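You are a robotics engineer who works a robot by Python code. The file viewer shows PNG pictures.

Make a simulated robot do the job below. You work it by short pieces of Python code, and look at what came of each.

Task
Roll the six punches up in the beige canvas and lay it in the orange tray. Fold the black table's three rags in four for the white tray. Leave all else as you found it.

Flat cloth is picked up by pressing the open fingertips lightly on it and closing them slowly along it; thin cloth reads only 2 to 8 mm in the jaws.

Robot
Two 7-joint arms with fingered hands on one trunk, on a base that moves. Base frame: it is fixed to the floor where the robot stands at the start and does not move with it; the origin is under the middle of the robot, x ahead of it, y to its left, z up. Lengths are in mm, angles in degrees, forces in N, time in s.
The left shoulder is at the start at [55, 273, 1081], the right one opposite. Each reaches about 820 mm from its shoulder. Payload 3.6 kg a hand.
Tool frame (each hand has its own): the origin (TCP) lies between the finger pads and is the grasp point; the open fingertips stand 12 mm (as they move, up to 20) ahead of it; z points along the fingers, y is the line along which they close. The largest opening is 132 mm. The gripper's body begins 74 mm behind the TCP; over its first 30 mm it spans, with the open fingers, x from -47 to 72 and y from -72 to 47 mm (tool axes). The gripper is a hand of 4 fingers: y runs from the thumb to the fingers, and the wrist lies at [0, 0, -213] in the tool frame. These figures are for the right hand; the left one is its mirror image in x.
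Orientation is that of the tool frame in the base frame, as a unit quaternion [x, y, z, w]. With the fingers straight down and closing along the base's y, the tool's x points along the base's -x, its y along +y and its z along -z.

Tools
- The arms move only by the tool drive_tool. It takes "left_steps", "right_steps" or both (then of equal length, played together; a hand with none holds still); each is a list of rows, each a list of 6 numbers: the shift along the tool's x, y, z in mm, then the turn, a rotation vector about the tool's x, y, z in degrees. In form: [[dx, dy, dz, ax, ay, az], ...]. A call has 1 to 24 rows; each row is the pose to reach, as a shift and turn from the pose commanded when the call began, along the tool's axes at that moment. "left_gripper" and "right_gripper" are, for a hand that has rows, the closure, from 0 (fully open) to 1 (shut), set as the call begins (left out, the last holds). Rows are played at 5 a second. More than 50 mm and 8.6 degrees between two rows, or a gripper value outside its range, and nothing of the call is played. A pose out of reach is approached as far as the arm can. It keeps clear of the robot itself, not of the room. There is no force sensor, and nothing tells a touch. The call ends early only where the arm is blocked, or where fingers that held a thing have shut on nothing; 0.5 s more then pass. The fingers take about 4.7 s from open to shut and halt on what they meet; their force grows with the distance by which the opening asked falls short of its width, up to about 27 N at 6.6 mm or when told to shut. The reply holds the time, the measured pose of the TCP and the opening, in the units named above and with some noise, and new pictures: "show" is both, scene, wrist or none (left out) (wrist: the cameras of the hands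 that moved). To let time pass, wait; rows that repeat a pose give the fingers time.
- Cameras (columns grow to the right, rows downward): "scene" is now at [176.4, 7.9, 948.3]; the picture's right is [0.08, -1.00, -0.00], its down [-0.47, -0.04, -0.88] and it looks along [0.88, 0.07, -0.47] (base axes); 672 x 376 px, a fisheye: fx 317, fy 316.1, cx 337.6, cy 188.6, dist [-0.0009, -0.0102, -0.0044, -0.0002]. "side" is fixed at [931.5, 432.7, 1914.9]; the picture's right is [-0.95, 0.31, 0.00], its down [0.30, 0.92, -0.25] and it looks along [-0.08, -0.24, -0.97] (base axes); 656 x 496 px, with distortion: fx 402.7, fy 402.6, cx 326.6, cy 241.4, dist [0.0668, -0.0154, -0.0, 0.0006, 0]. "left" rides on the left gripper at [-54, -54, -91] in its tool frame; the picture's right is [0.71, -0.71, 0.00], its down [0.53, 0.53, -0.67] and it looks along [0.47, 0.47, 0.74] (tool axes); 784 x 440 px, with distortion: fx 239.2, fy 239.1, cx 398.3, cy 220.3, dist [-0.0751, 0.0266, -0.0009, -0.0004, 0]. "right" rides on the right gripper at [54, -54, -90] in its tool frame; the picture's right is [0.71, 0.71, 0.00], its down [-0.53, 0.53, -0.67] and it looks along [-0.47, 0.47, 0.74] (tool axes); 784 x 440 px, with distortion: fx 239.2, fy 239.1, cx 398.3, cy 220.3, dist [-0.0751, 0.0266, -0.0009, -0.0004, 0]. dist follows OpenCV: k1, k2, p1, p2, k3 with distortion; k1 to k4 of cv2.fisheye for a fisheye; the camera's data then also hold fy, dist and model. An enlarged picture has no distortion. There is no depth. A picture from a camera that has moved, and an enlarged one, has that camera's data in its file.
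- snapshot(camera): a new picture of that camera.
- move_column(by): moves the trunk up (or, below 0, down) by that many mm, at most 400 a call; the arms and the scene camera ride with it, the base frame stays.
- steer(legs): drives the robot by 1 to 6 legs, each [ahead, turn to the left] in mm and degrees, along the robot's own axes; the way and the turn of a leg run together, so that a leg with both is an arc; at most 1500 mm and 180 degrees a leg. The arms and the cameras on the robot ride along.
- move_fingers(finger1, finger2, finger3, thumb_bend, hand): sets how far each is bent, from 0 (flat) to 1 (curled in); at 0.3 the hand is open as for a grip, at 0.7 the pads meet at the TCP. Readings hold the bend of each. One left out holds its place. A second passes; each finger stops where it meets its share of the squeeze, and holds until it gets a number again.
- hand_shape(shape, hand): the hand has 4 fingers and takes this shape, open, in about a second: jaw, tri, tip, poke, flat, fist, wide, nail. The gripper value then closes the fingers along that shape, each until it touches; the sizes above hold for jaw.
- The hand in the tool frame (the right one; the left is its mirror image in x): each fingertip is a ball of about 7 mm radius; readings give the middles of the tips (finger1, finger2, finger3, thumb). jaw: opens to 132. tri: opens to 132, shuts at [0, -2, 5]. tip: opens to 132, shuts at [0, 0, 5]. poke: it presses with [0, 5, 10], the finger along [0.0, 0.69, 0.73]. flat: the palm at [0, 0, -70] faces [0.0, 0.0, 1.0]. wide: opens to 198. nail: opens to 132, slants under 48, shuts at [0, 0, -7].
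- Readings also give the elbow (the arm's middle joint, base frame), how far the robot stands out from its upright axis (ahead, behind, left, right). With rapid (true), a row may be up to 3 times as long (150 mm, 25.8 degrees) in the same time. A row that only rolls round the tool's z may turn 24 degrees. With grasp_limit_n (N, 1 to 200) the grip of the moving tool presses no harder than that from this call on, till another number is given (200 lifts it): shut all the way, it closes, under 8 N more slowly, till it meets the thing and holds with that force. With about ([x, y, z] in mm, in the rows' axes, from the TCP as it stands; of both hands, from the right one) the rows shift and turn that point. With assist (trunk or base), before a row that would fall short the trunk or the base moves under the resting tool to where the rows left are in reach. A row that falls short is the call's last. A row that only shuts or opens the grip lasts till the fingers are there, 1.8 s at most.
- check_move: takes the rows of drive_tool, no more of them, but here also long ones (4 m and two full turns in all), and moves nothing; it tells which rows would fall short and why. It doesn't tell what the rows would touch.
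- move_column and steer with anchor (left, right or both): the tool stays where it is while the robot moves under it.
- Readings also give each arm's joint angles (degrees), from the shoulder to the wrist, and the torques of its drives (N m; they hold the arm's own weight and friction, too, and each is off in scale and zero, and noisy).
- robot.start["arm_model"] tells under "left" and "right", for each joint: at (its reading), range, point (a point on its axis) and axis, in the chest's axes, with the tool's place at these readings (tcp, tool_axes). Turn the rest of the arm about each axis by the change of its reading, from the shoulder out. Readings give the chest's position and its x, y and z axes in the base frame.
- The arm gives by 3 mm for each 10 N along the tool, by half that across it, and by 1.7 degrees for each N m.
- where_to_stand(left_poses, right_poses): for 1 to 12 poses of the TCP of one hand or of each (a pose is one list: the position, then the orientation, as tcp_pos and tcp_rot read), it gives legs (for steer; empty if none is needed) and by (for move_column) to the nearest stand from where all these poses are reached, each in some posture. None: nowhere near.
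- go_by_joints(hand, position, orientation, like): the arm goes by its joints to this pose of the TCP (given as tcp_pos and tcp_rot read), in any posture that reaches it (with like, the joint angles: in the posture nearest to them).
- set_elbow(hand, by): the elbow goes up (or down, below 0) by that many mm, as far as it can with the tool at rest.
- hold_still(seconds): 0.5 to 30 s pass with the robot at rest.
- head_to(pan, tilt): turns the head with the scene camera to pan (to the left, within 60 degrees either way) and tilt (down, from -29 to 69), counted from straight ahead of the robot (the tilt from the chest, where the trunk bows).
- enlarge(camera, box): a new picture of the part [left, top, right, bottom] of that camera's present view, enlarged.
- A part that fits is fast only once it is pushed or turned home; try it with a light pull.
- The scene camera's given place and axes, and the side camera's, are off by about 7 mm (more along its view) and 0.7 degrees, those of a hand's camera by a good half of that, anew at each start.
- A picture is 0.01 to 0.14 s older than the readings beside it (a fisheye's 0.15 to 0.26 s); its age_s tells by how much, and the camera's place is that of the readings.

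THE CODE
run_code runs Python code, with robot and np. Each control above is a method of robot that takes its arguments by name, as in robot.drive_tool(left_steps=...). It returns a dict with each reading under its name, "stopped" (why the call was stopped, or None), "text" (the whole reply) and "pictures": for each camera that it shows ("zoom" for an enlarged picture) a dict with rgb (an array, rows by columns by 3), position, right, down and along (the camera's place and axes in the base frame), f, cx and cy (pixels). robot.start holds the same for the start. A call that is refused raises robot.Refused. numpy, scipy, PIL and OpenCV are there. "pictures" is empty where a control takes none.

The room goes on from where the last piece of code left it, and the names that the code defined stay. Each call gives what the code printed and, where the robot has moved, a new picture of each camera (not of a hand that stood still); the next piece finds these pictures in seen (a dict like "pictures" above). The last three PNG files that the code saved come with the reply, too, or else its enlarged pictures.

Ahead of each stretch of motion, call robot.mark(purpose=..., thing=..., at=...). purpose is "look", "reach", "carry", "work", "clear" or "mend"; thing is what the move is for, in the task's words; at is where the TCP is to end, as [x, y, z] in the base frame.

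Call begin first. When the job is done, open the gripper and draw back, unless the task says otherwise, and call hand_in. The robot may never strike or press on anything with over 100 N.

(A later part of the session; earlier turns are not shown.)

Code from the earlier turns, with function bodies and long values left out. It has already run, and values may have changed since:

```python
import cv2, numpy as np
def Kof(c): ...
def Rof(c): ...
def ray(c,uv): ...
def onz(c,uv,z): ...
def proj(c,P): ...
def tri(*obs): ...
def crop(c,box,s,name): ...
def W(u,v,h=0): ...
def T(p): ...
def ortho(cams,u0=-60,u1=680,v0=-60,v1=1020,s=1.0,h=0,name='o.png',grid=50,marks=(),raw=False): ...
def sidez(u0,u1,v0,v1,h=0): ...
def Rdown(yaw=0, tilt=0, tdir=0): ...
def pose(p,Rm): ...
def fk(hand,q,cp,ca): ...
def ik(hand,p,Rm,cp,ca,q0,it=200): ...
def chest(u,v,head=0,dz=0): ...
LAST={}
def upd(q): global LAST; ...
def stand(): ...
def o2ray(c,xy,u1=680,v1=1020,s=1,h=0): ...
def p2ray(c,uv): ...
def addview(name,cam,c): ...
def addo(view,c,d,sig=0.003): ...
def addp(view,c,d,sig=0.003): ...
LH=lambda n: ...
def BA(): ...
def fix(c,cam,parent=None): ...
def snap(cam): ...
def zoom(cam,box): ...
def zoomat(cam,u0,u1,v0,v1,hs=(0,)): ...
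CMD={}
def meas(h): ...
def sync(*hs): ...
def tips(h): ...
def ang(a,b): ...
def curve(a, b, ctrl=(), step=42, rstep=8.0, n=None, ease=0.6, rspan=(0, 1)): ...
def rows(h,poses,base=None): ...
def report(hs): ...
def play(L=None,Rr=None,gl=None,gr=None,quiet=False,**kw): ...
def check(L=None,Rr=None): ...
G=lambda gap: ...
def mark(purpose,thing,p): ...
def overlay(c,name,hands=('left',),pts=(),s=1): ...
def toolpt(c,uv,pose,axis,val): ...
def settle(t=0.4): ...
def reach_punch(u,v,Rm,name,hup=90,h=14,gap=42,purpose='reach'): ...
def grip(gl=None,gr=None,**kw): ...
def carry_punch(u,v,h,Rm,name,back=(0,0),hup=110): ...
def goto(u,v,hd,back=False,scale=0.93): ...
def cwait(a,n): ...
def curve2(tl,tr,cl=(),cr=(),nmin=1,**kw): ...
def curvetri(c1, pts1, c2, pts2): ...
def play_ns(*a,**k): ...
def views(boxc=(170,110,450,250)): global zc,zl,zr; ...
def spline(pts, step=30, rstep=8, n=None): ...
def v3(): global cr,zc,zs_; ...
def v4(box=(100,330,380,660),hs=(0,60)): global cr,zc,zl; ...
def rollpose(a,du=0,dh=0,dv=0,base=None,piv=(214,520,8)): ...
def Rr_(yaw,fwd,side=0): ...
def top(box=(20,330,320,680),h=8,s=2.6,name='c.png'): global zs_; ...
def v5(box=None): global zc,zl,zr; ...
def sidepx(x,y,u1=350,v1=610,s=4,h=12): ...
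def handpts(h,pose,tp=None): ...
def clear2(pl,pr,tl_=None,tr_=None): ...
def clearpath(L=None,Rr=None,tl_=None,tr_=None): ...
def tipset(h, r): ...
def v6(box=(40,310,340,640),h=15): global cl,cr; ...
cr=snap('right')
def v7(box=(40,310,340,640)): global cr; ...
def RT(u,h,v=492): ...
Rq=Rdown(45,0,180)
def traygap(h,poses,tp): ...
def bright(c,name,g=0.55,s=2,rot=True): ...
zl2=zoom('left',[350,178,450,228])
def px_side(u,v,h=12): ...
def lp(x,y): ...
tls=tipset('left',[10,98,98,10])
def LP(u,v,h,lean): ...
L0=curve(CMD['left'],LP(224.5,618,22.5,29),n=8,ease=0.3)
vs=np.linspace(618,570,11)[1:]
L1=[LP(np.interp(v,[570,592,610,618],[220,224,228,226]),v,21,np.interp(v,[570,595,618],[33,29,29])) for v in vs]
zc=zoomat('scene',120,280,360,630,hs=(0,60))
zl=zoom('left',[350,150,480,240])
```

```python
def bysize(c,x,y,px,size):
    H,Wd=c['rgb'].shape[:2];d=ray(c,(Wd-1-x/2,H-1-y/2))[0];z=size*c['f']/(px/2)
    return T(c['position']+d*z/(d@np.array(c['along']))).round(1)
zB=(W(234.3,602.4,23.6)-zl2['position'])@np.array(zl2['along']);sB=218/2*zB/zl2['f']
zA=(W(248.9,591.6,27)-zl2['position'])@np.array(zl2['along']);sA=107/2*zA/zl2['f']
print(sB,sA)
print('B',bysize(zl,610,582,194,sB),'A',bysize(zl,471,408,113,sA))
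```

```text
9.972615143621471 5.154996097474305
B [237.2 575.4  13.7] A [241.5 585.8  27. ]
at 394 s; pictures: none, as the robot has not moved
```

```python
L1=[LP(u,v,h,l) for u,v,h,l in((221,580,22,31),(222,592,23,29),(223,604,24.5,28),(224,616,27,27),(224,626,31,26))]
print(traygap('left',L1,tls))
mark('clear','punches',L1[-1][0])
play_ns(L1,None)
upd(robot.move_fingers(hand='left',finger1=0.5,thumb_bend=0.5))
upd(robot.move_fingers(hand='right',finger1=0.58,finger2=0.58,finger3=0.64,thumb_bend=0.64))
Rr=curve(CMD['right'],(W(215,493.5,21),Rq),n=4,ease=0)
mark('carry','beige canvas roll',Rr[-1][0])
play_ns(None,Rr)
def v8():
    global zl,zc,cr
    print(T(tips('right')).round(0),LAST['right_bend'],LAST['right_joint torques'])
    zl=zoom('left',[320,160,480,290]);bright(zl,'a.png',0.7,2)
    c=T(meas('right')[0]);zc=zoomat('scene',c[0]-95,c[0]+65,c[1]-135,c[1]+135,hs=(0,c[2]+40));bright(zc,'b.png',0.9,2,False)
    cr=snap('right');overlay(cr,'c.png',hands=(),s=1)
v8()
```

```text
[9, 9, 12, 16, 22]
left tcp [222.8 622.   39.3] err [-1.2  0.   0.4] rot err 0.2 gap 0.0 tip h [32.6 82.4 80.8 34.6] q [  45.   51.  -54.  106. -100.   68.  100.]
right tcp [215.4 494.7  20.3] err [ 0.4  1.2 -0.7] rot err 0.5 gap 28.0 tip h [12.5 12.9 13.7 15.2] q [ 81.  12. -88.  77. -98.  73. 127.]
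[[189. 468.  13.]
 [190. 521.  13.]
 [230. 509.  14.]
 [229. 481.  15.]] [0.51, 0.51, 0.62, 0.64] [13.21, 4.13, 2.76, -0.31, -0.12, 0.2, 0.19]
at 399 s; pictures: scene, left, side, a.png, b.png, c.png
```

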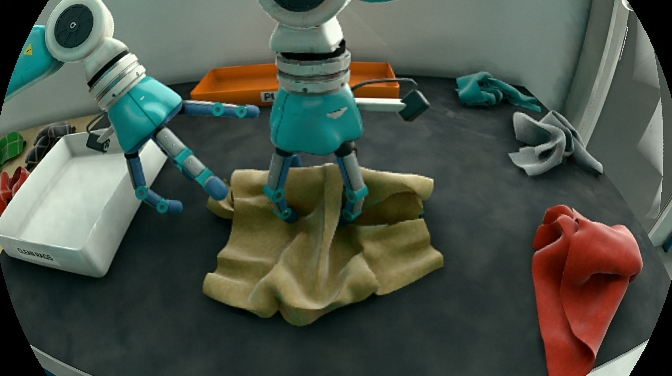

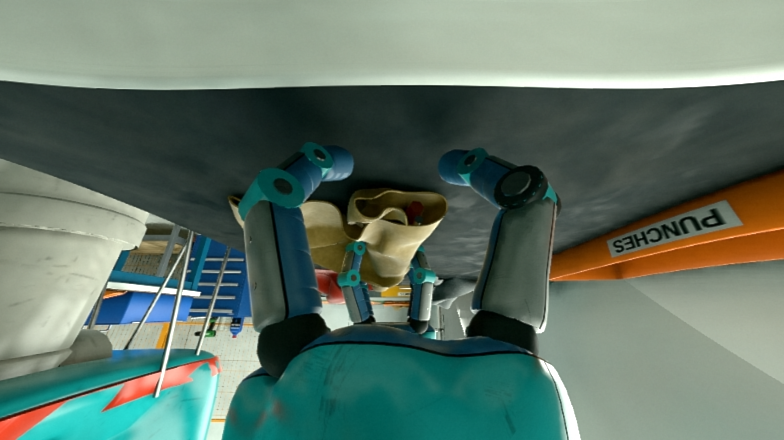

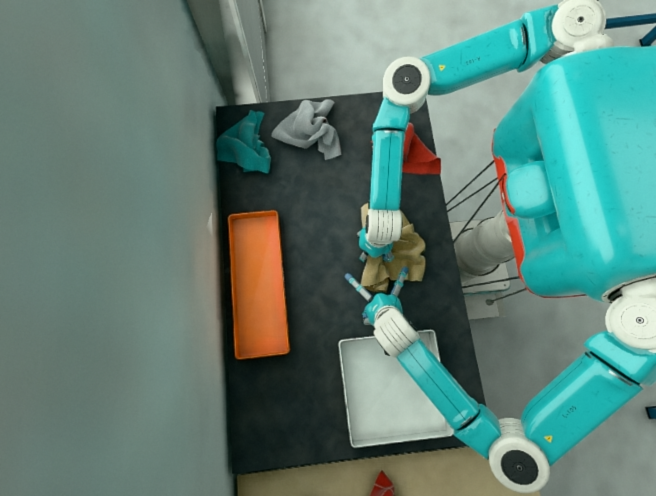

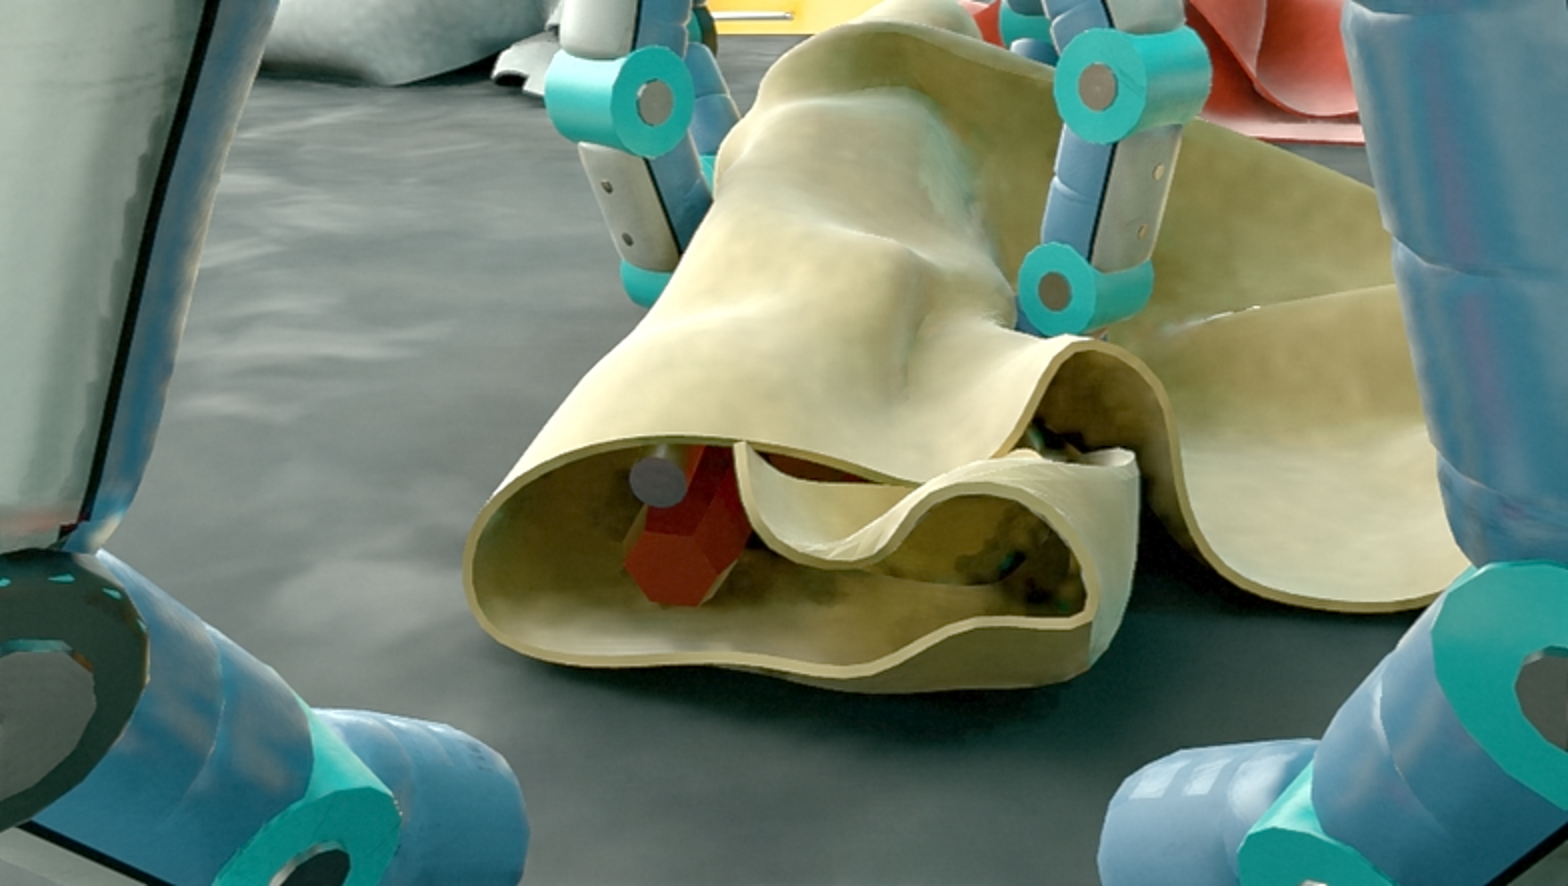

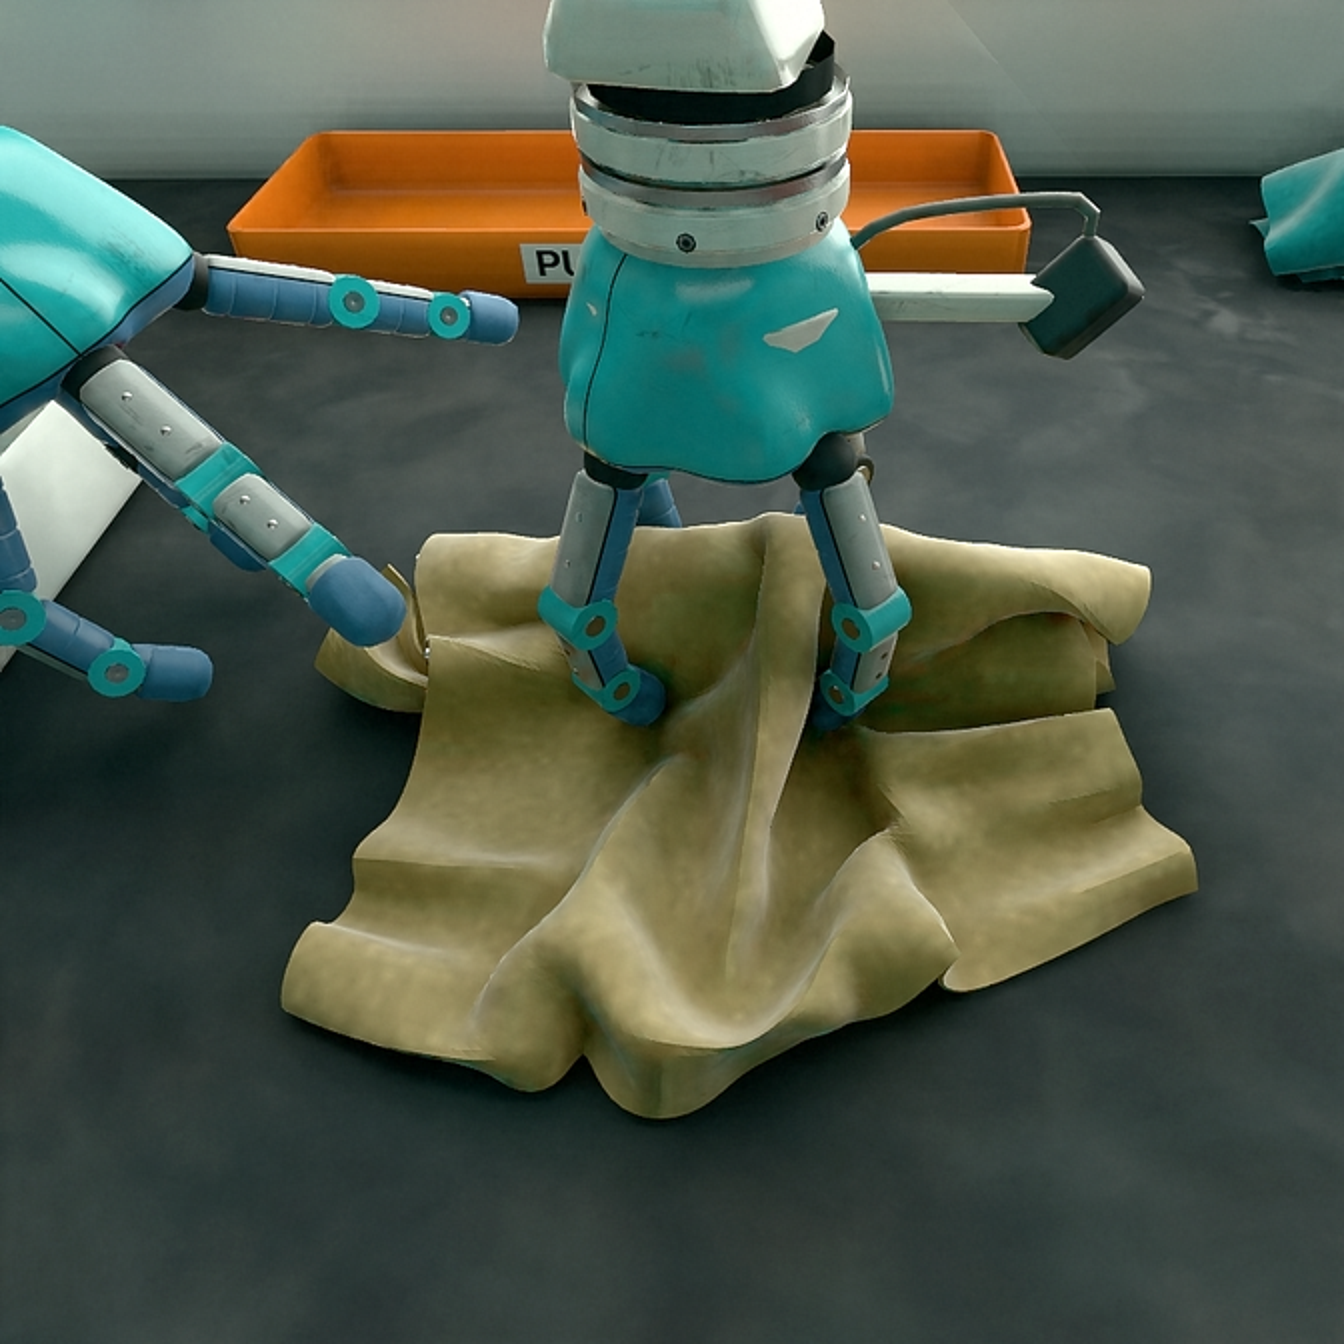

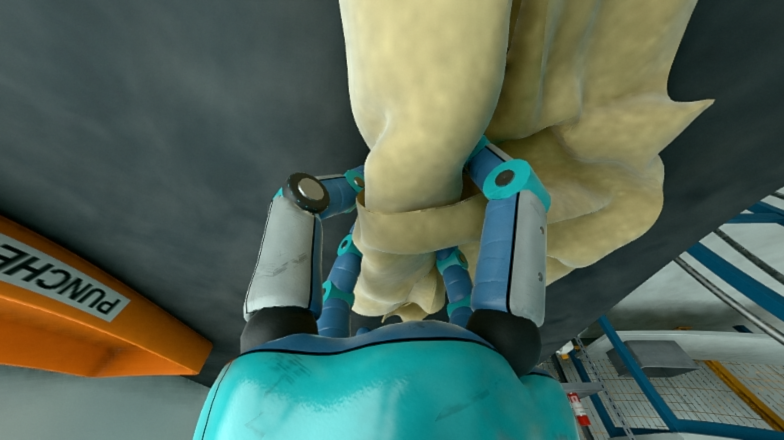

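```python
upd(robot.move_fingers(hand='right',finger1=0.64,finger2=0.64,finger3=0.67,thumb_bend=0.67))
Rt=Rdown(45,4,90)
Rr=curve(CMD['right'],(W(215,493.5,38),Rt),n=6,ease=0.5)
print(clearpath(None,Rr))
mark('carry','beige canvas roll',Rr[-1][0])
play_ns(None,Rr)
v8()
```

```text
[32, 31, 30, 29, 28, 27]
right tcp [215.6 492.9  35.2] err [ 0.6 -0.6 -2.8] rot err 0.8 gap 13.6 tip h [26.4 28.4 29.5 28.4] q [ 81.  15. -86.  81. -98.  72. 128.]
[[197. 476.  26.]
 [196. 513.  28.]
 [228. 505.  30.]
 [225. 483.  28.]] [0.58, 0.56, 0.63, 0.67] [16.3, 3.4, 6.13, -0.4, -0.14, -0.61, 0.14]
at 404 s; pictures: scene, right, side, a.png, b.png, c.png
```

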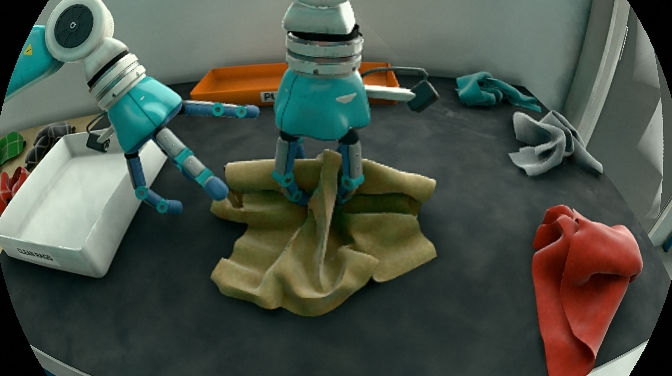

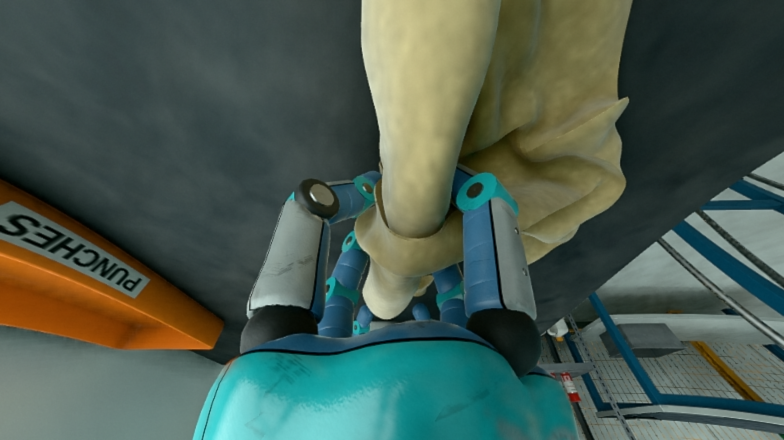

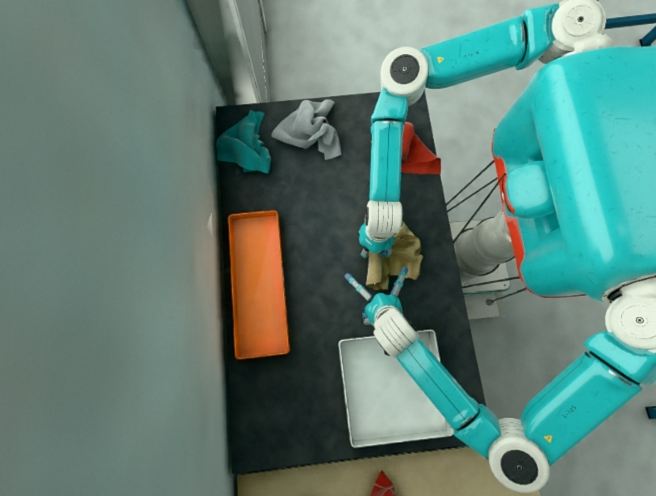

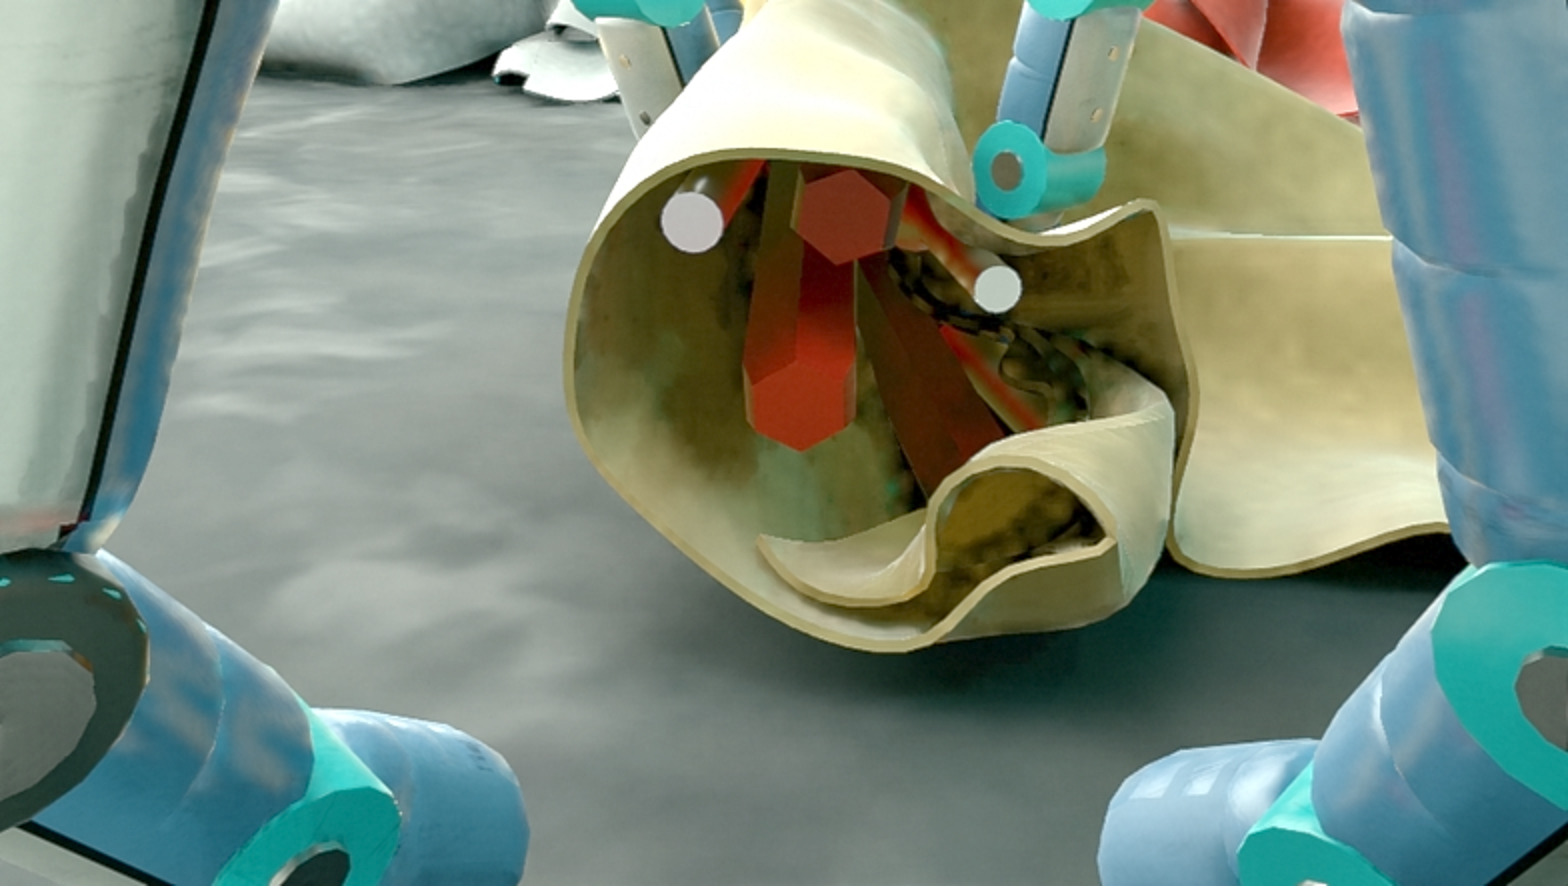

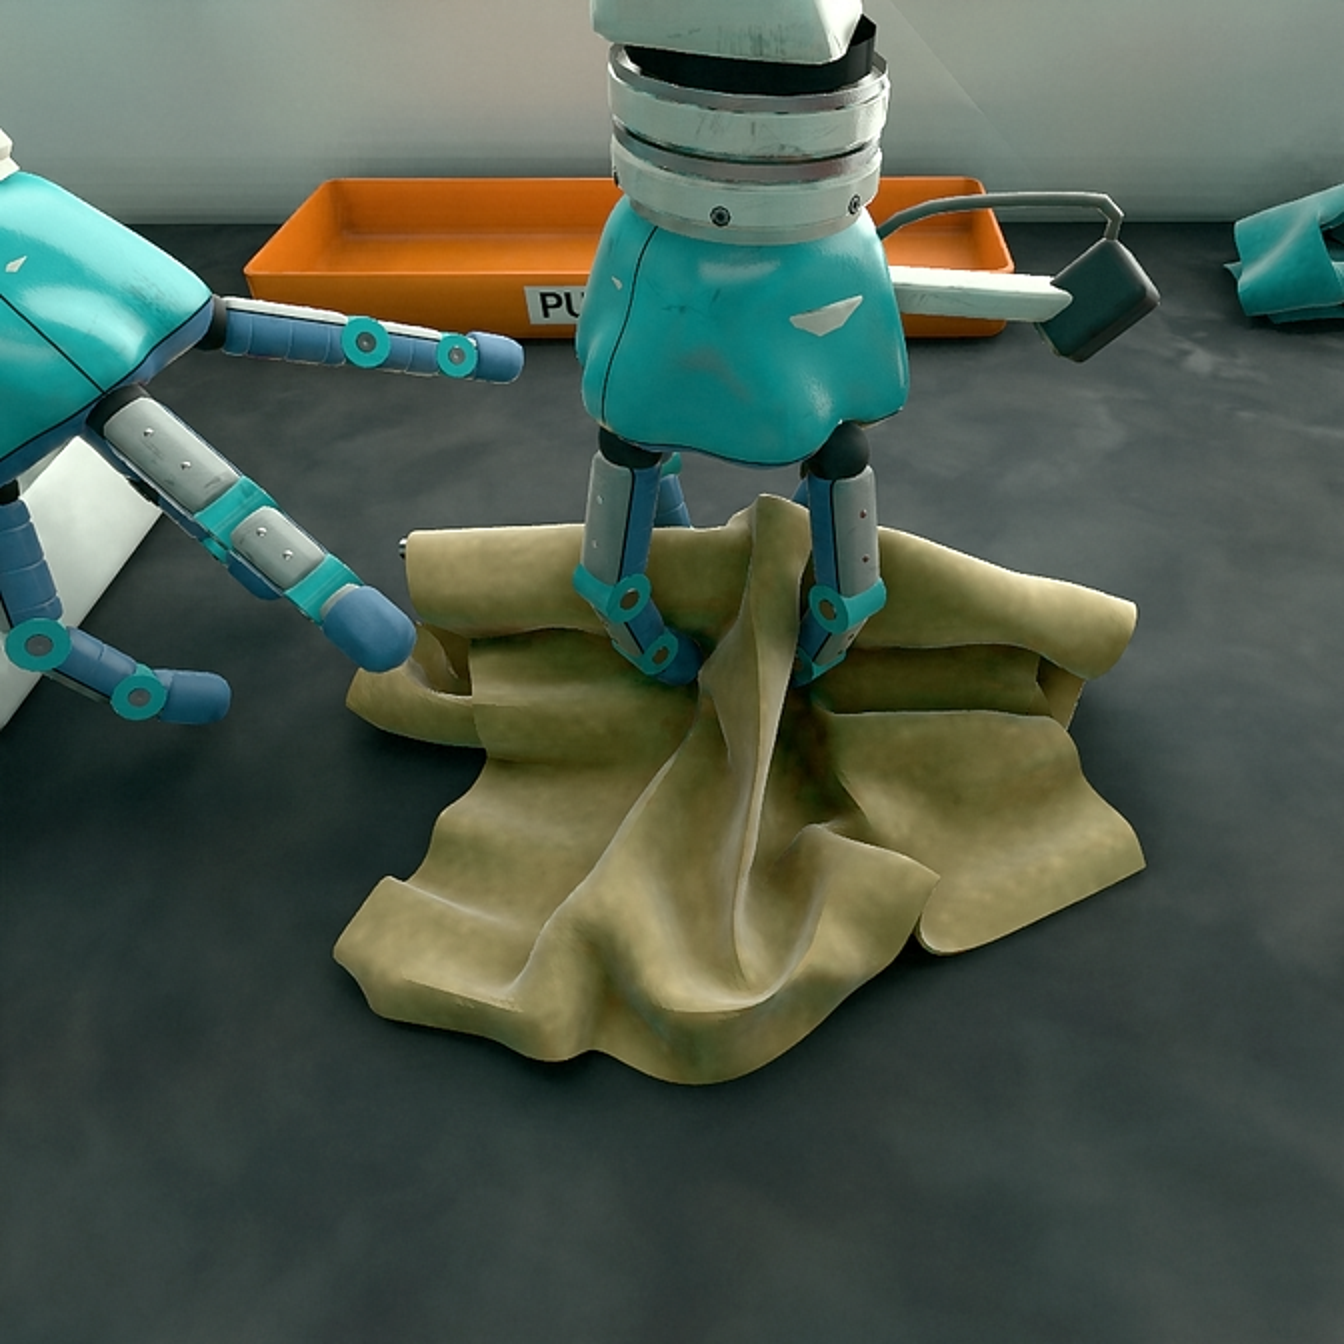

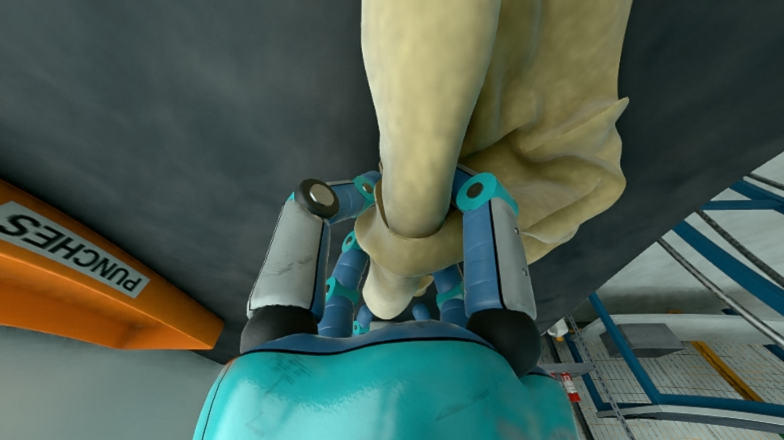

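```python
Rr=curve(CMD['right'],(W(217,491,64),Rdown(45,6,90)),n=6,ease=0.5)
print(clearpath(None,Rr))
mark('carry','beige canvas roll',Rr[-1][0])
play_ns(None,Rr)
print(T(tips('right')).round(0),LAST['right_bend'],LAST['right_joint torques'])
zl=zoom('left',[310,185,490,305]);bright(zl,'a.png',0.65,2)
c=T(meas('right')[0]);zc=zoomat('scene',c[0]-95,c[0]+65,c[1]-135,c[1]+135,hs=(0,c[2]+40));bright(zc,'b.png',0.9,2,False)
top((80,320,340,680),h=50,s=3)
```

```text
[29, 28, 29, 29, 31, 32]
right tcp [217.1 491.2  62.4] err [ 0.1  0.2 -1.6] rot err 0.4 gap 10.0 tip h [53.8 57.  56.9 55.2] q [ 82.  18. -84.  85. -96.  72. 128.]
[[202. 477.  54.]
 [201. 507.  57.]
 [228. 503.  57.]
 [227. 482.  55.]] [0.61, 0.6, 0.63, 0.67] [16.49, 4.28, 7.41, 0.15, 0.18, -0.45, 0.13]
at 406 s; pictures: scene, right, side, a.png, b.png, c.png
```

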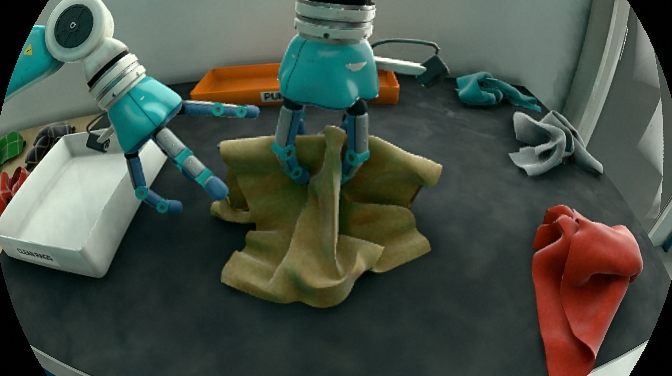

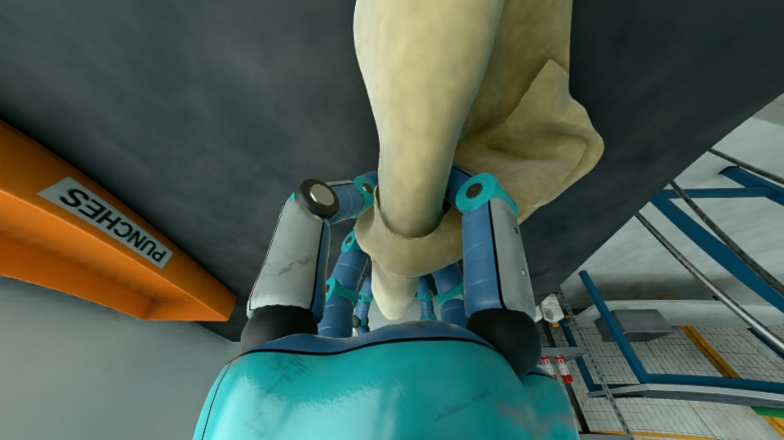

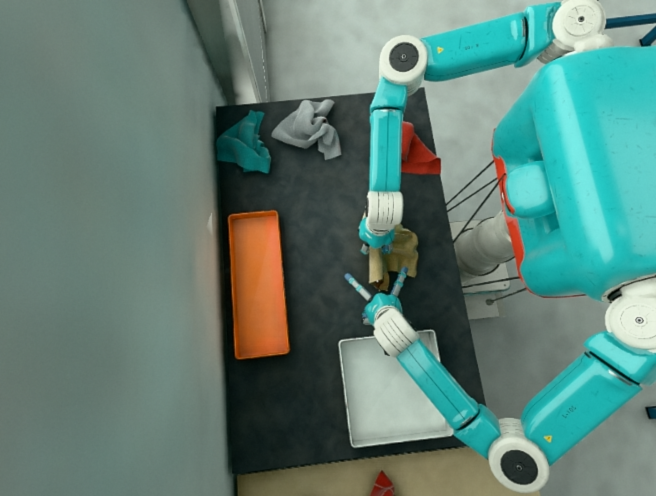

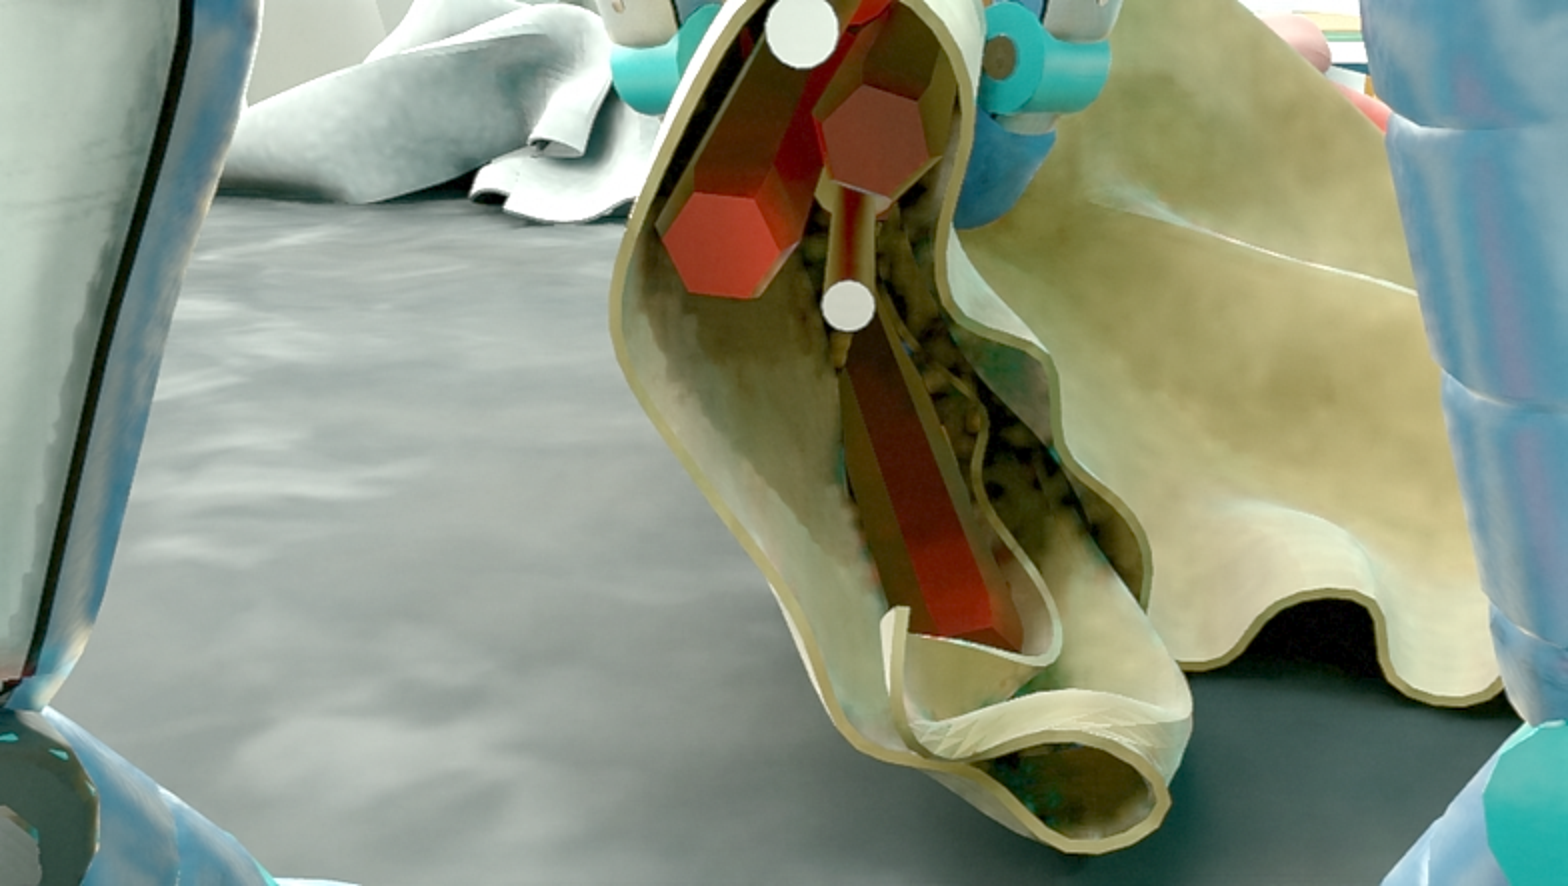

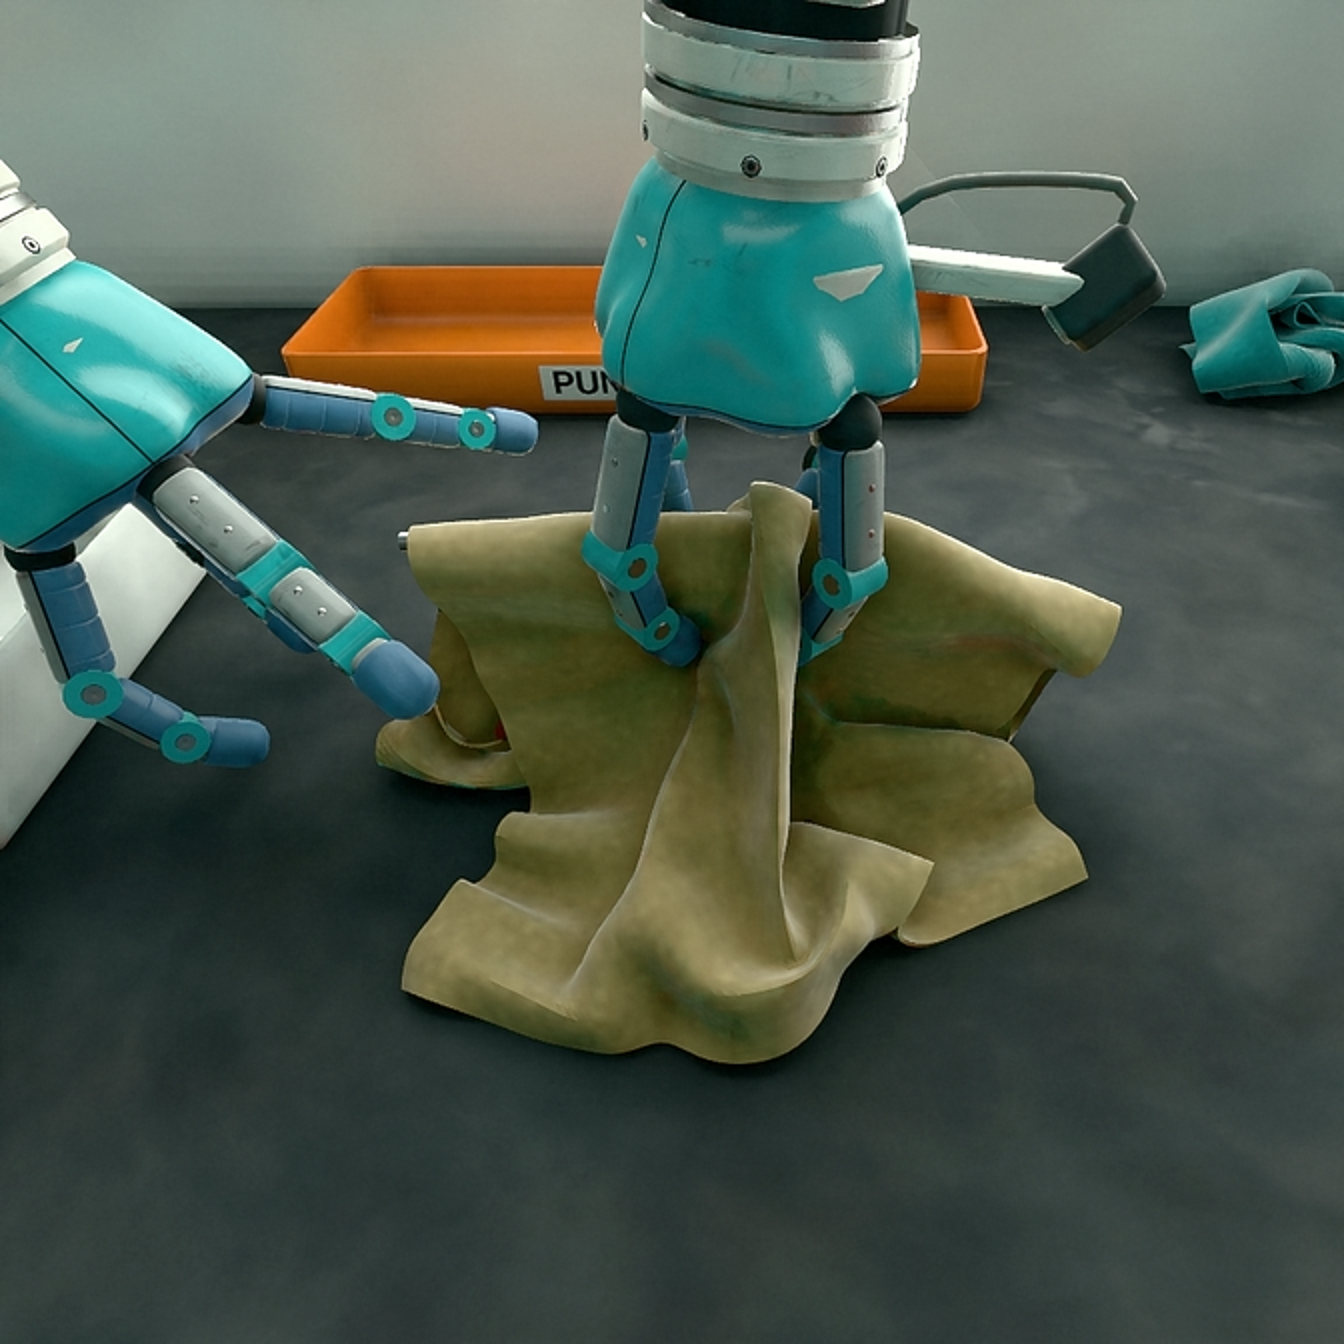

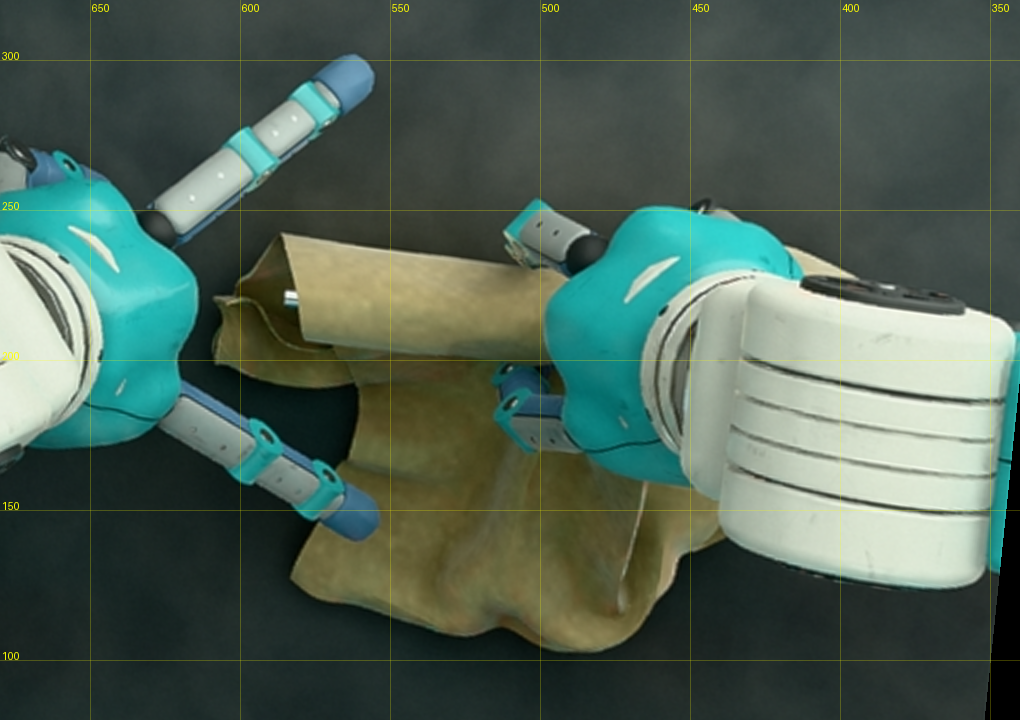

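```python
upd(robot.move_fingers(hand='right',finger1=0.7,finger2=0.7,finger3=0.72,thumb_bend=0.72))
Rr=curve(CMD['right'],(W(217,489,76),Rdown(45,16,90)),n=6,ease=0.5)
print(clearpath(None,Rr));check(None,Rr)
mark('carry','beige canvas roll',Rr[-1][0])
play_ns(None,Rr)
def v9():
    global zl,zc
    print(T(tips('right')).round(0),LAST['right_bend'],LAST['right_joint torques'])
    zl=zoom('left',[260,180,540,345]);bright(zl,'a.png',0.65,2)
    c=T(meas('right')[0]);zc=zoomat('scene',c[0]-95,c[0]+65,c[1]-135,c[1]+135,hs=(0,c[2]+40));bright(zc,'b.png',0.9,2,False)
    top((80,320,340,680),h=50,s=3)
v9()
```

```text
[34, 36, 38, 40, 42, 45]
every row is in reach
right fingertips at the last pose, as now bent (base frame): [[716.0, 234.0, 907.0], [719.0, 265.0, 915.0], [744.0, 251.0, 917.0], [739.0, 234.0, 913.0]]
right tcp [217.7 489.   74.2] err [ 0.7  0.  -1.8] rot err 0.4 gap 8.0 tip h [60.9 69.  70.5 67.5] q [ 78.  25. -81.  92. -98.  65. 127.]
[[205. 479.  61.]
 [200. 509.  69.]
 [229. 500.  70.]
 [225. 484.  67.]] [0.6, 0.57, 0.65, 0.69] [17.17, 3.62, 7.73, 0.6, 0.16, -0.65, 0.21]
at 410 s; pictures: scene, right, side, a.png, b.png, c.png
```

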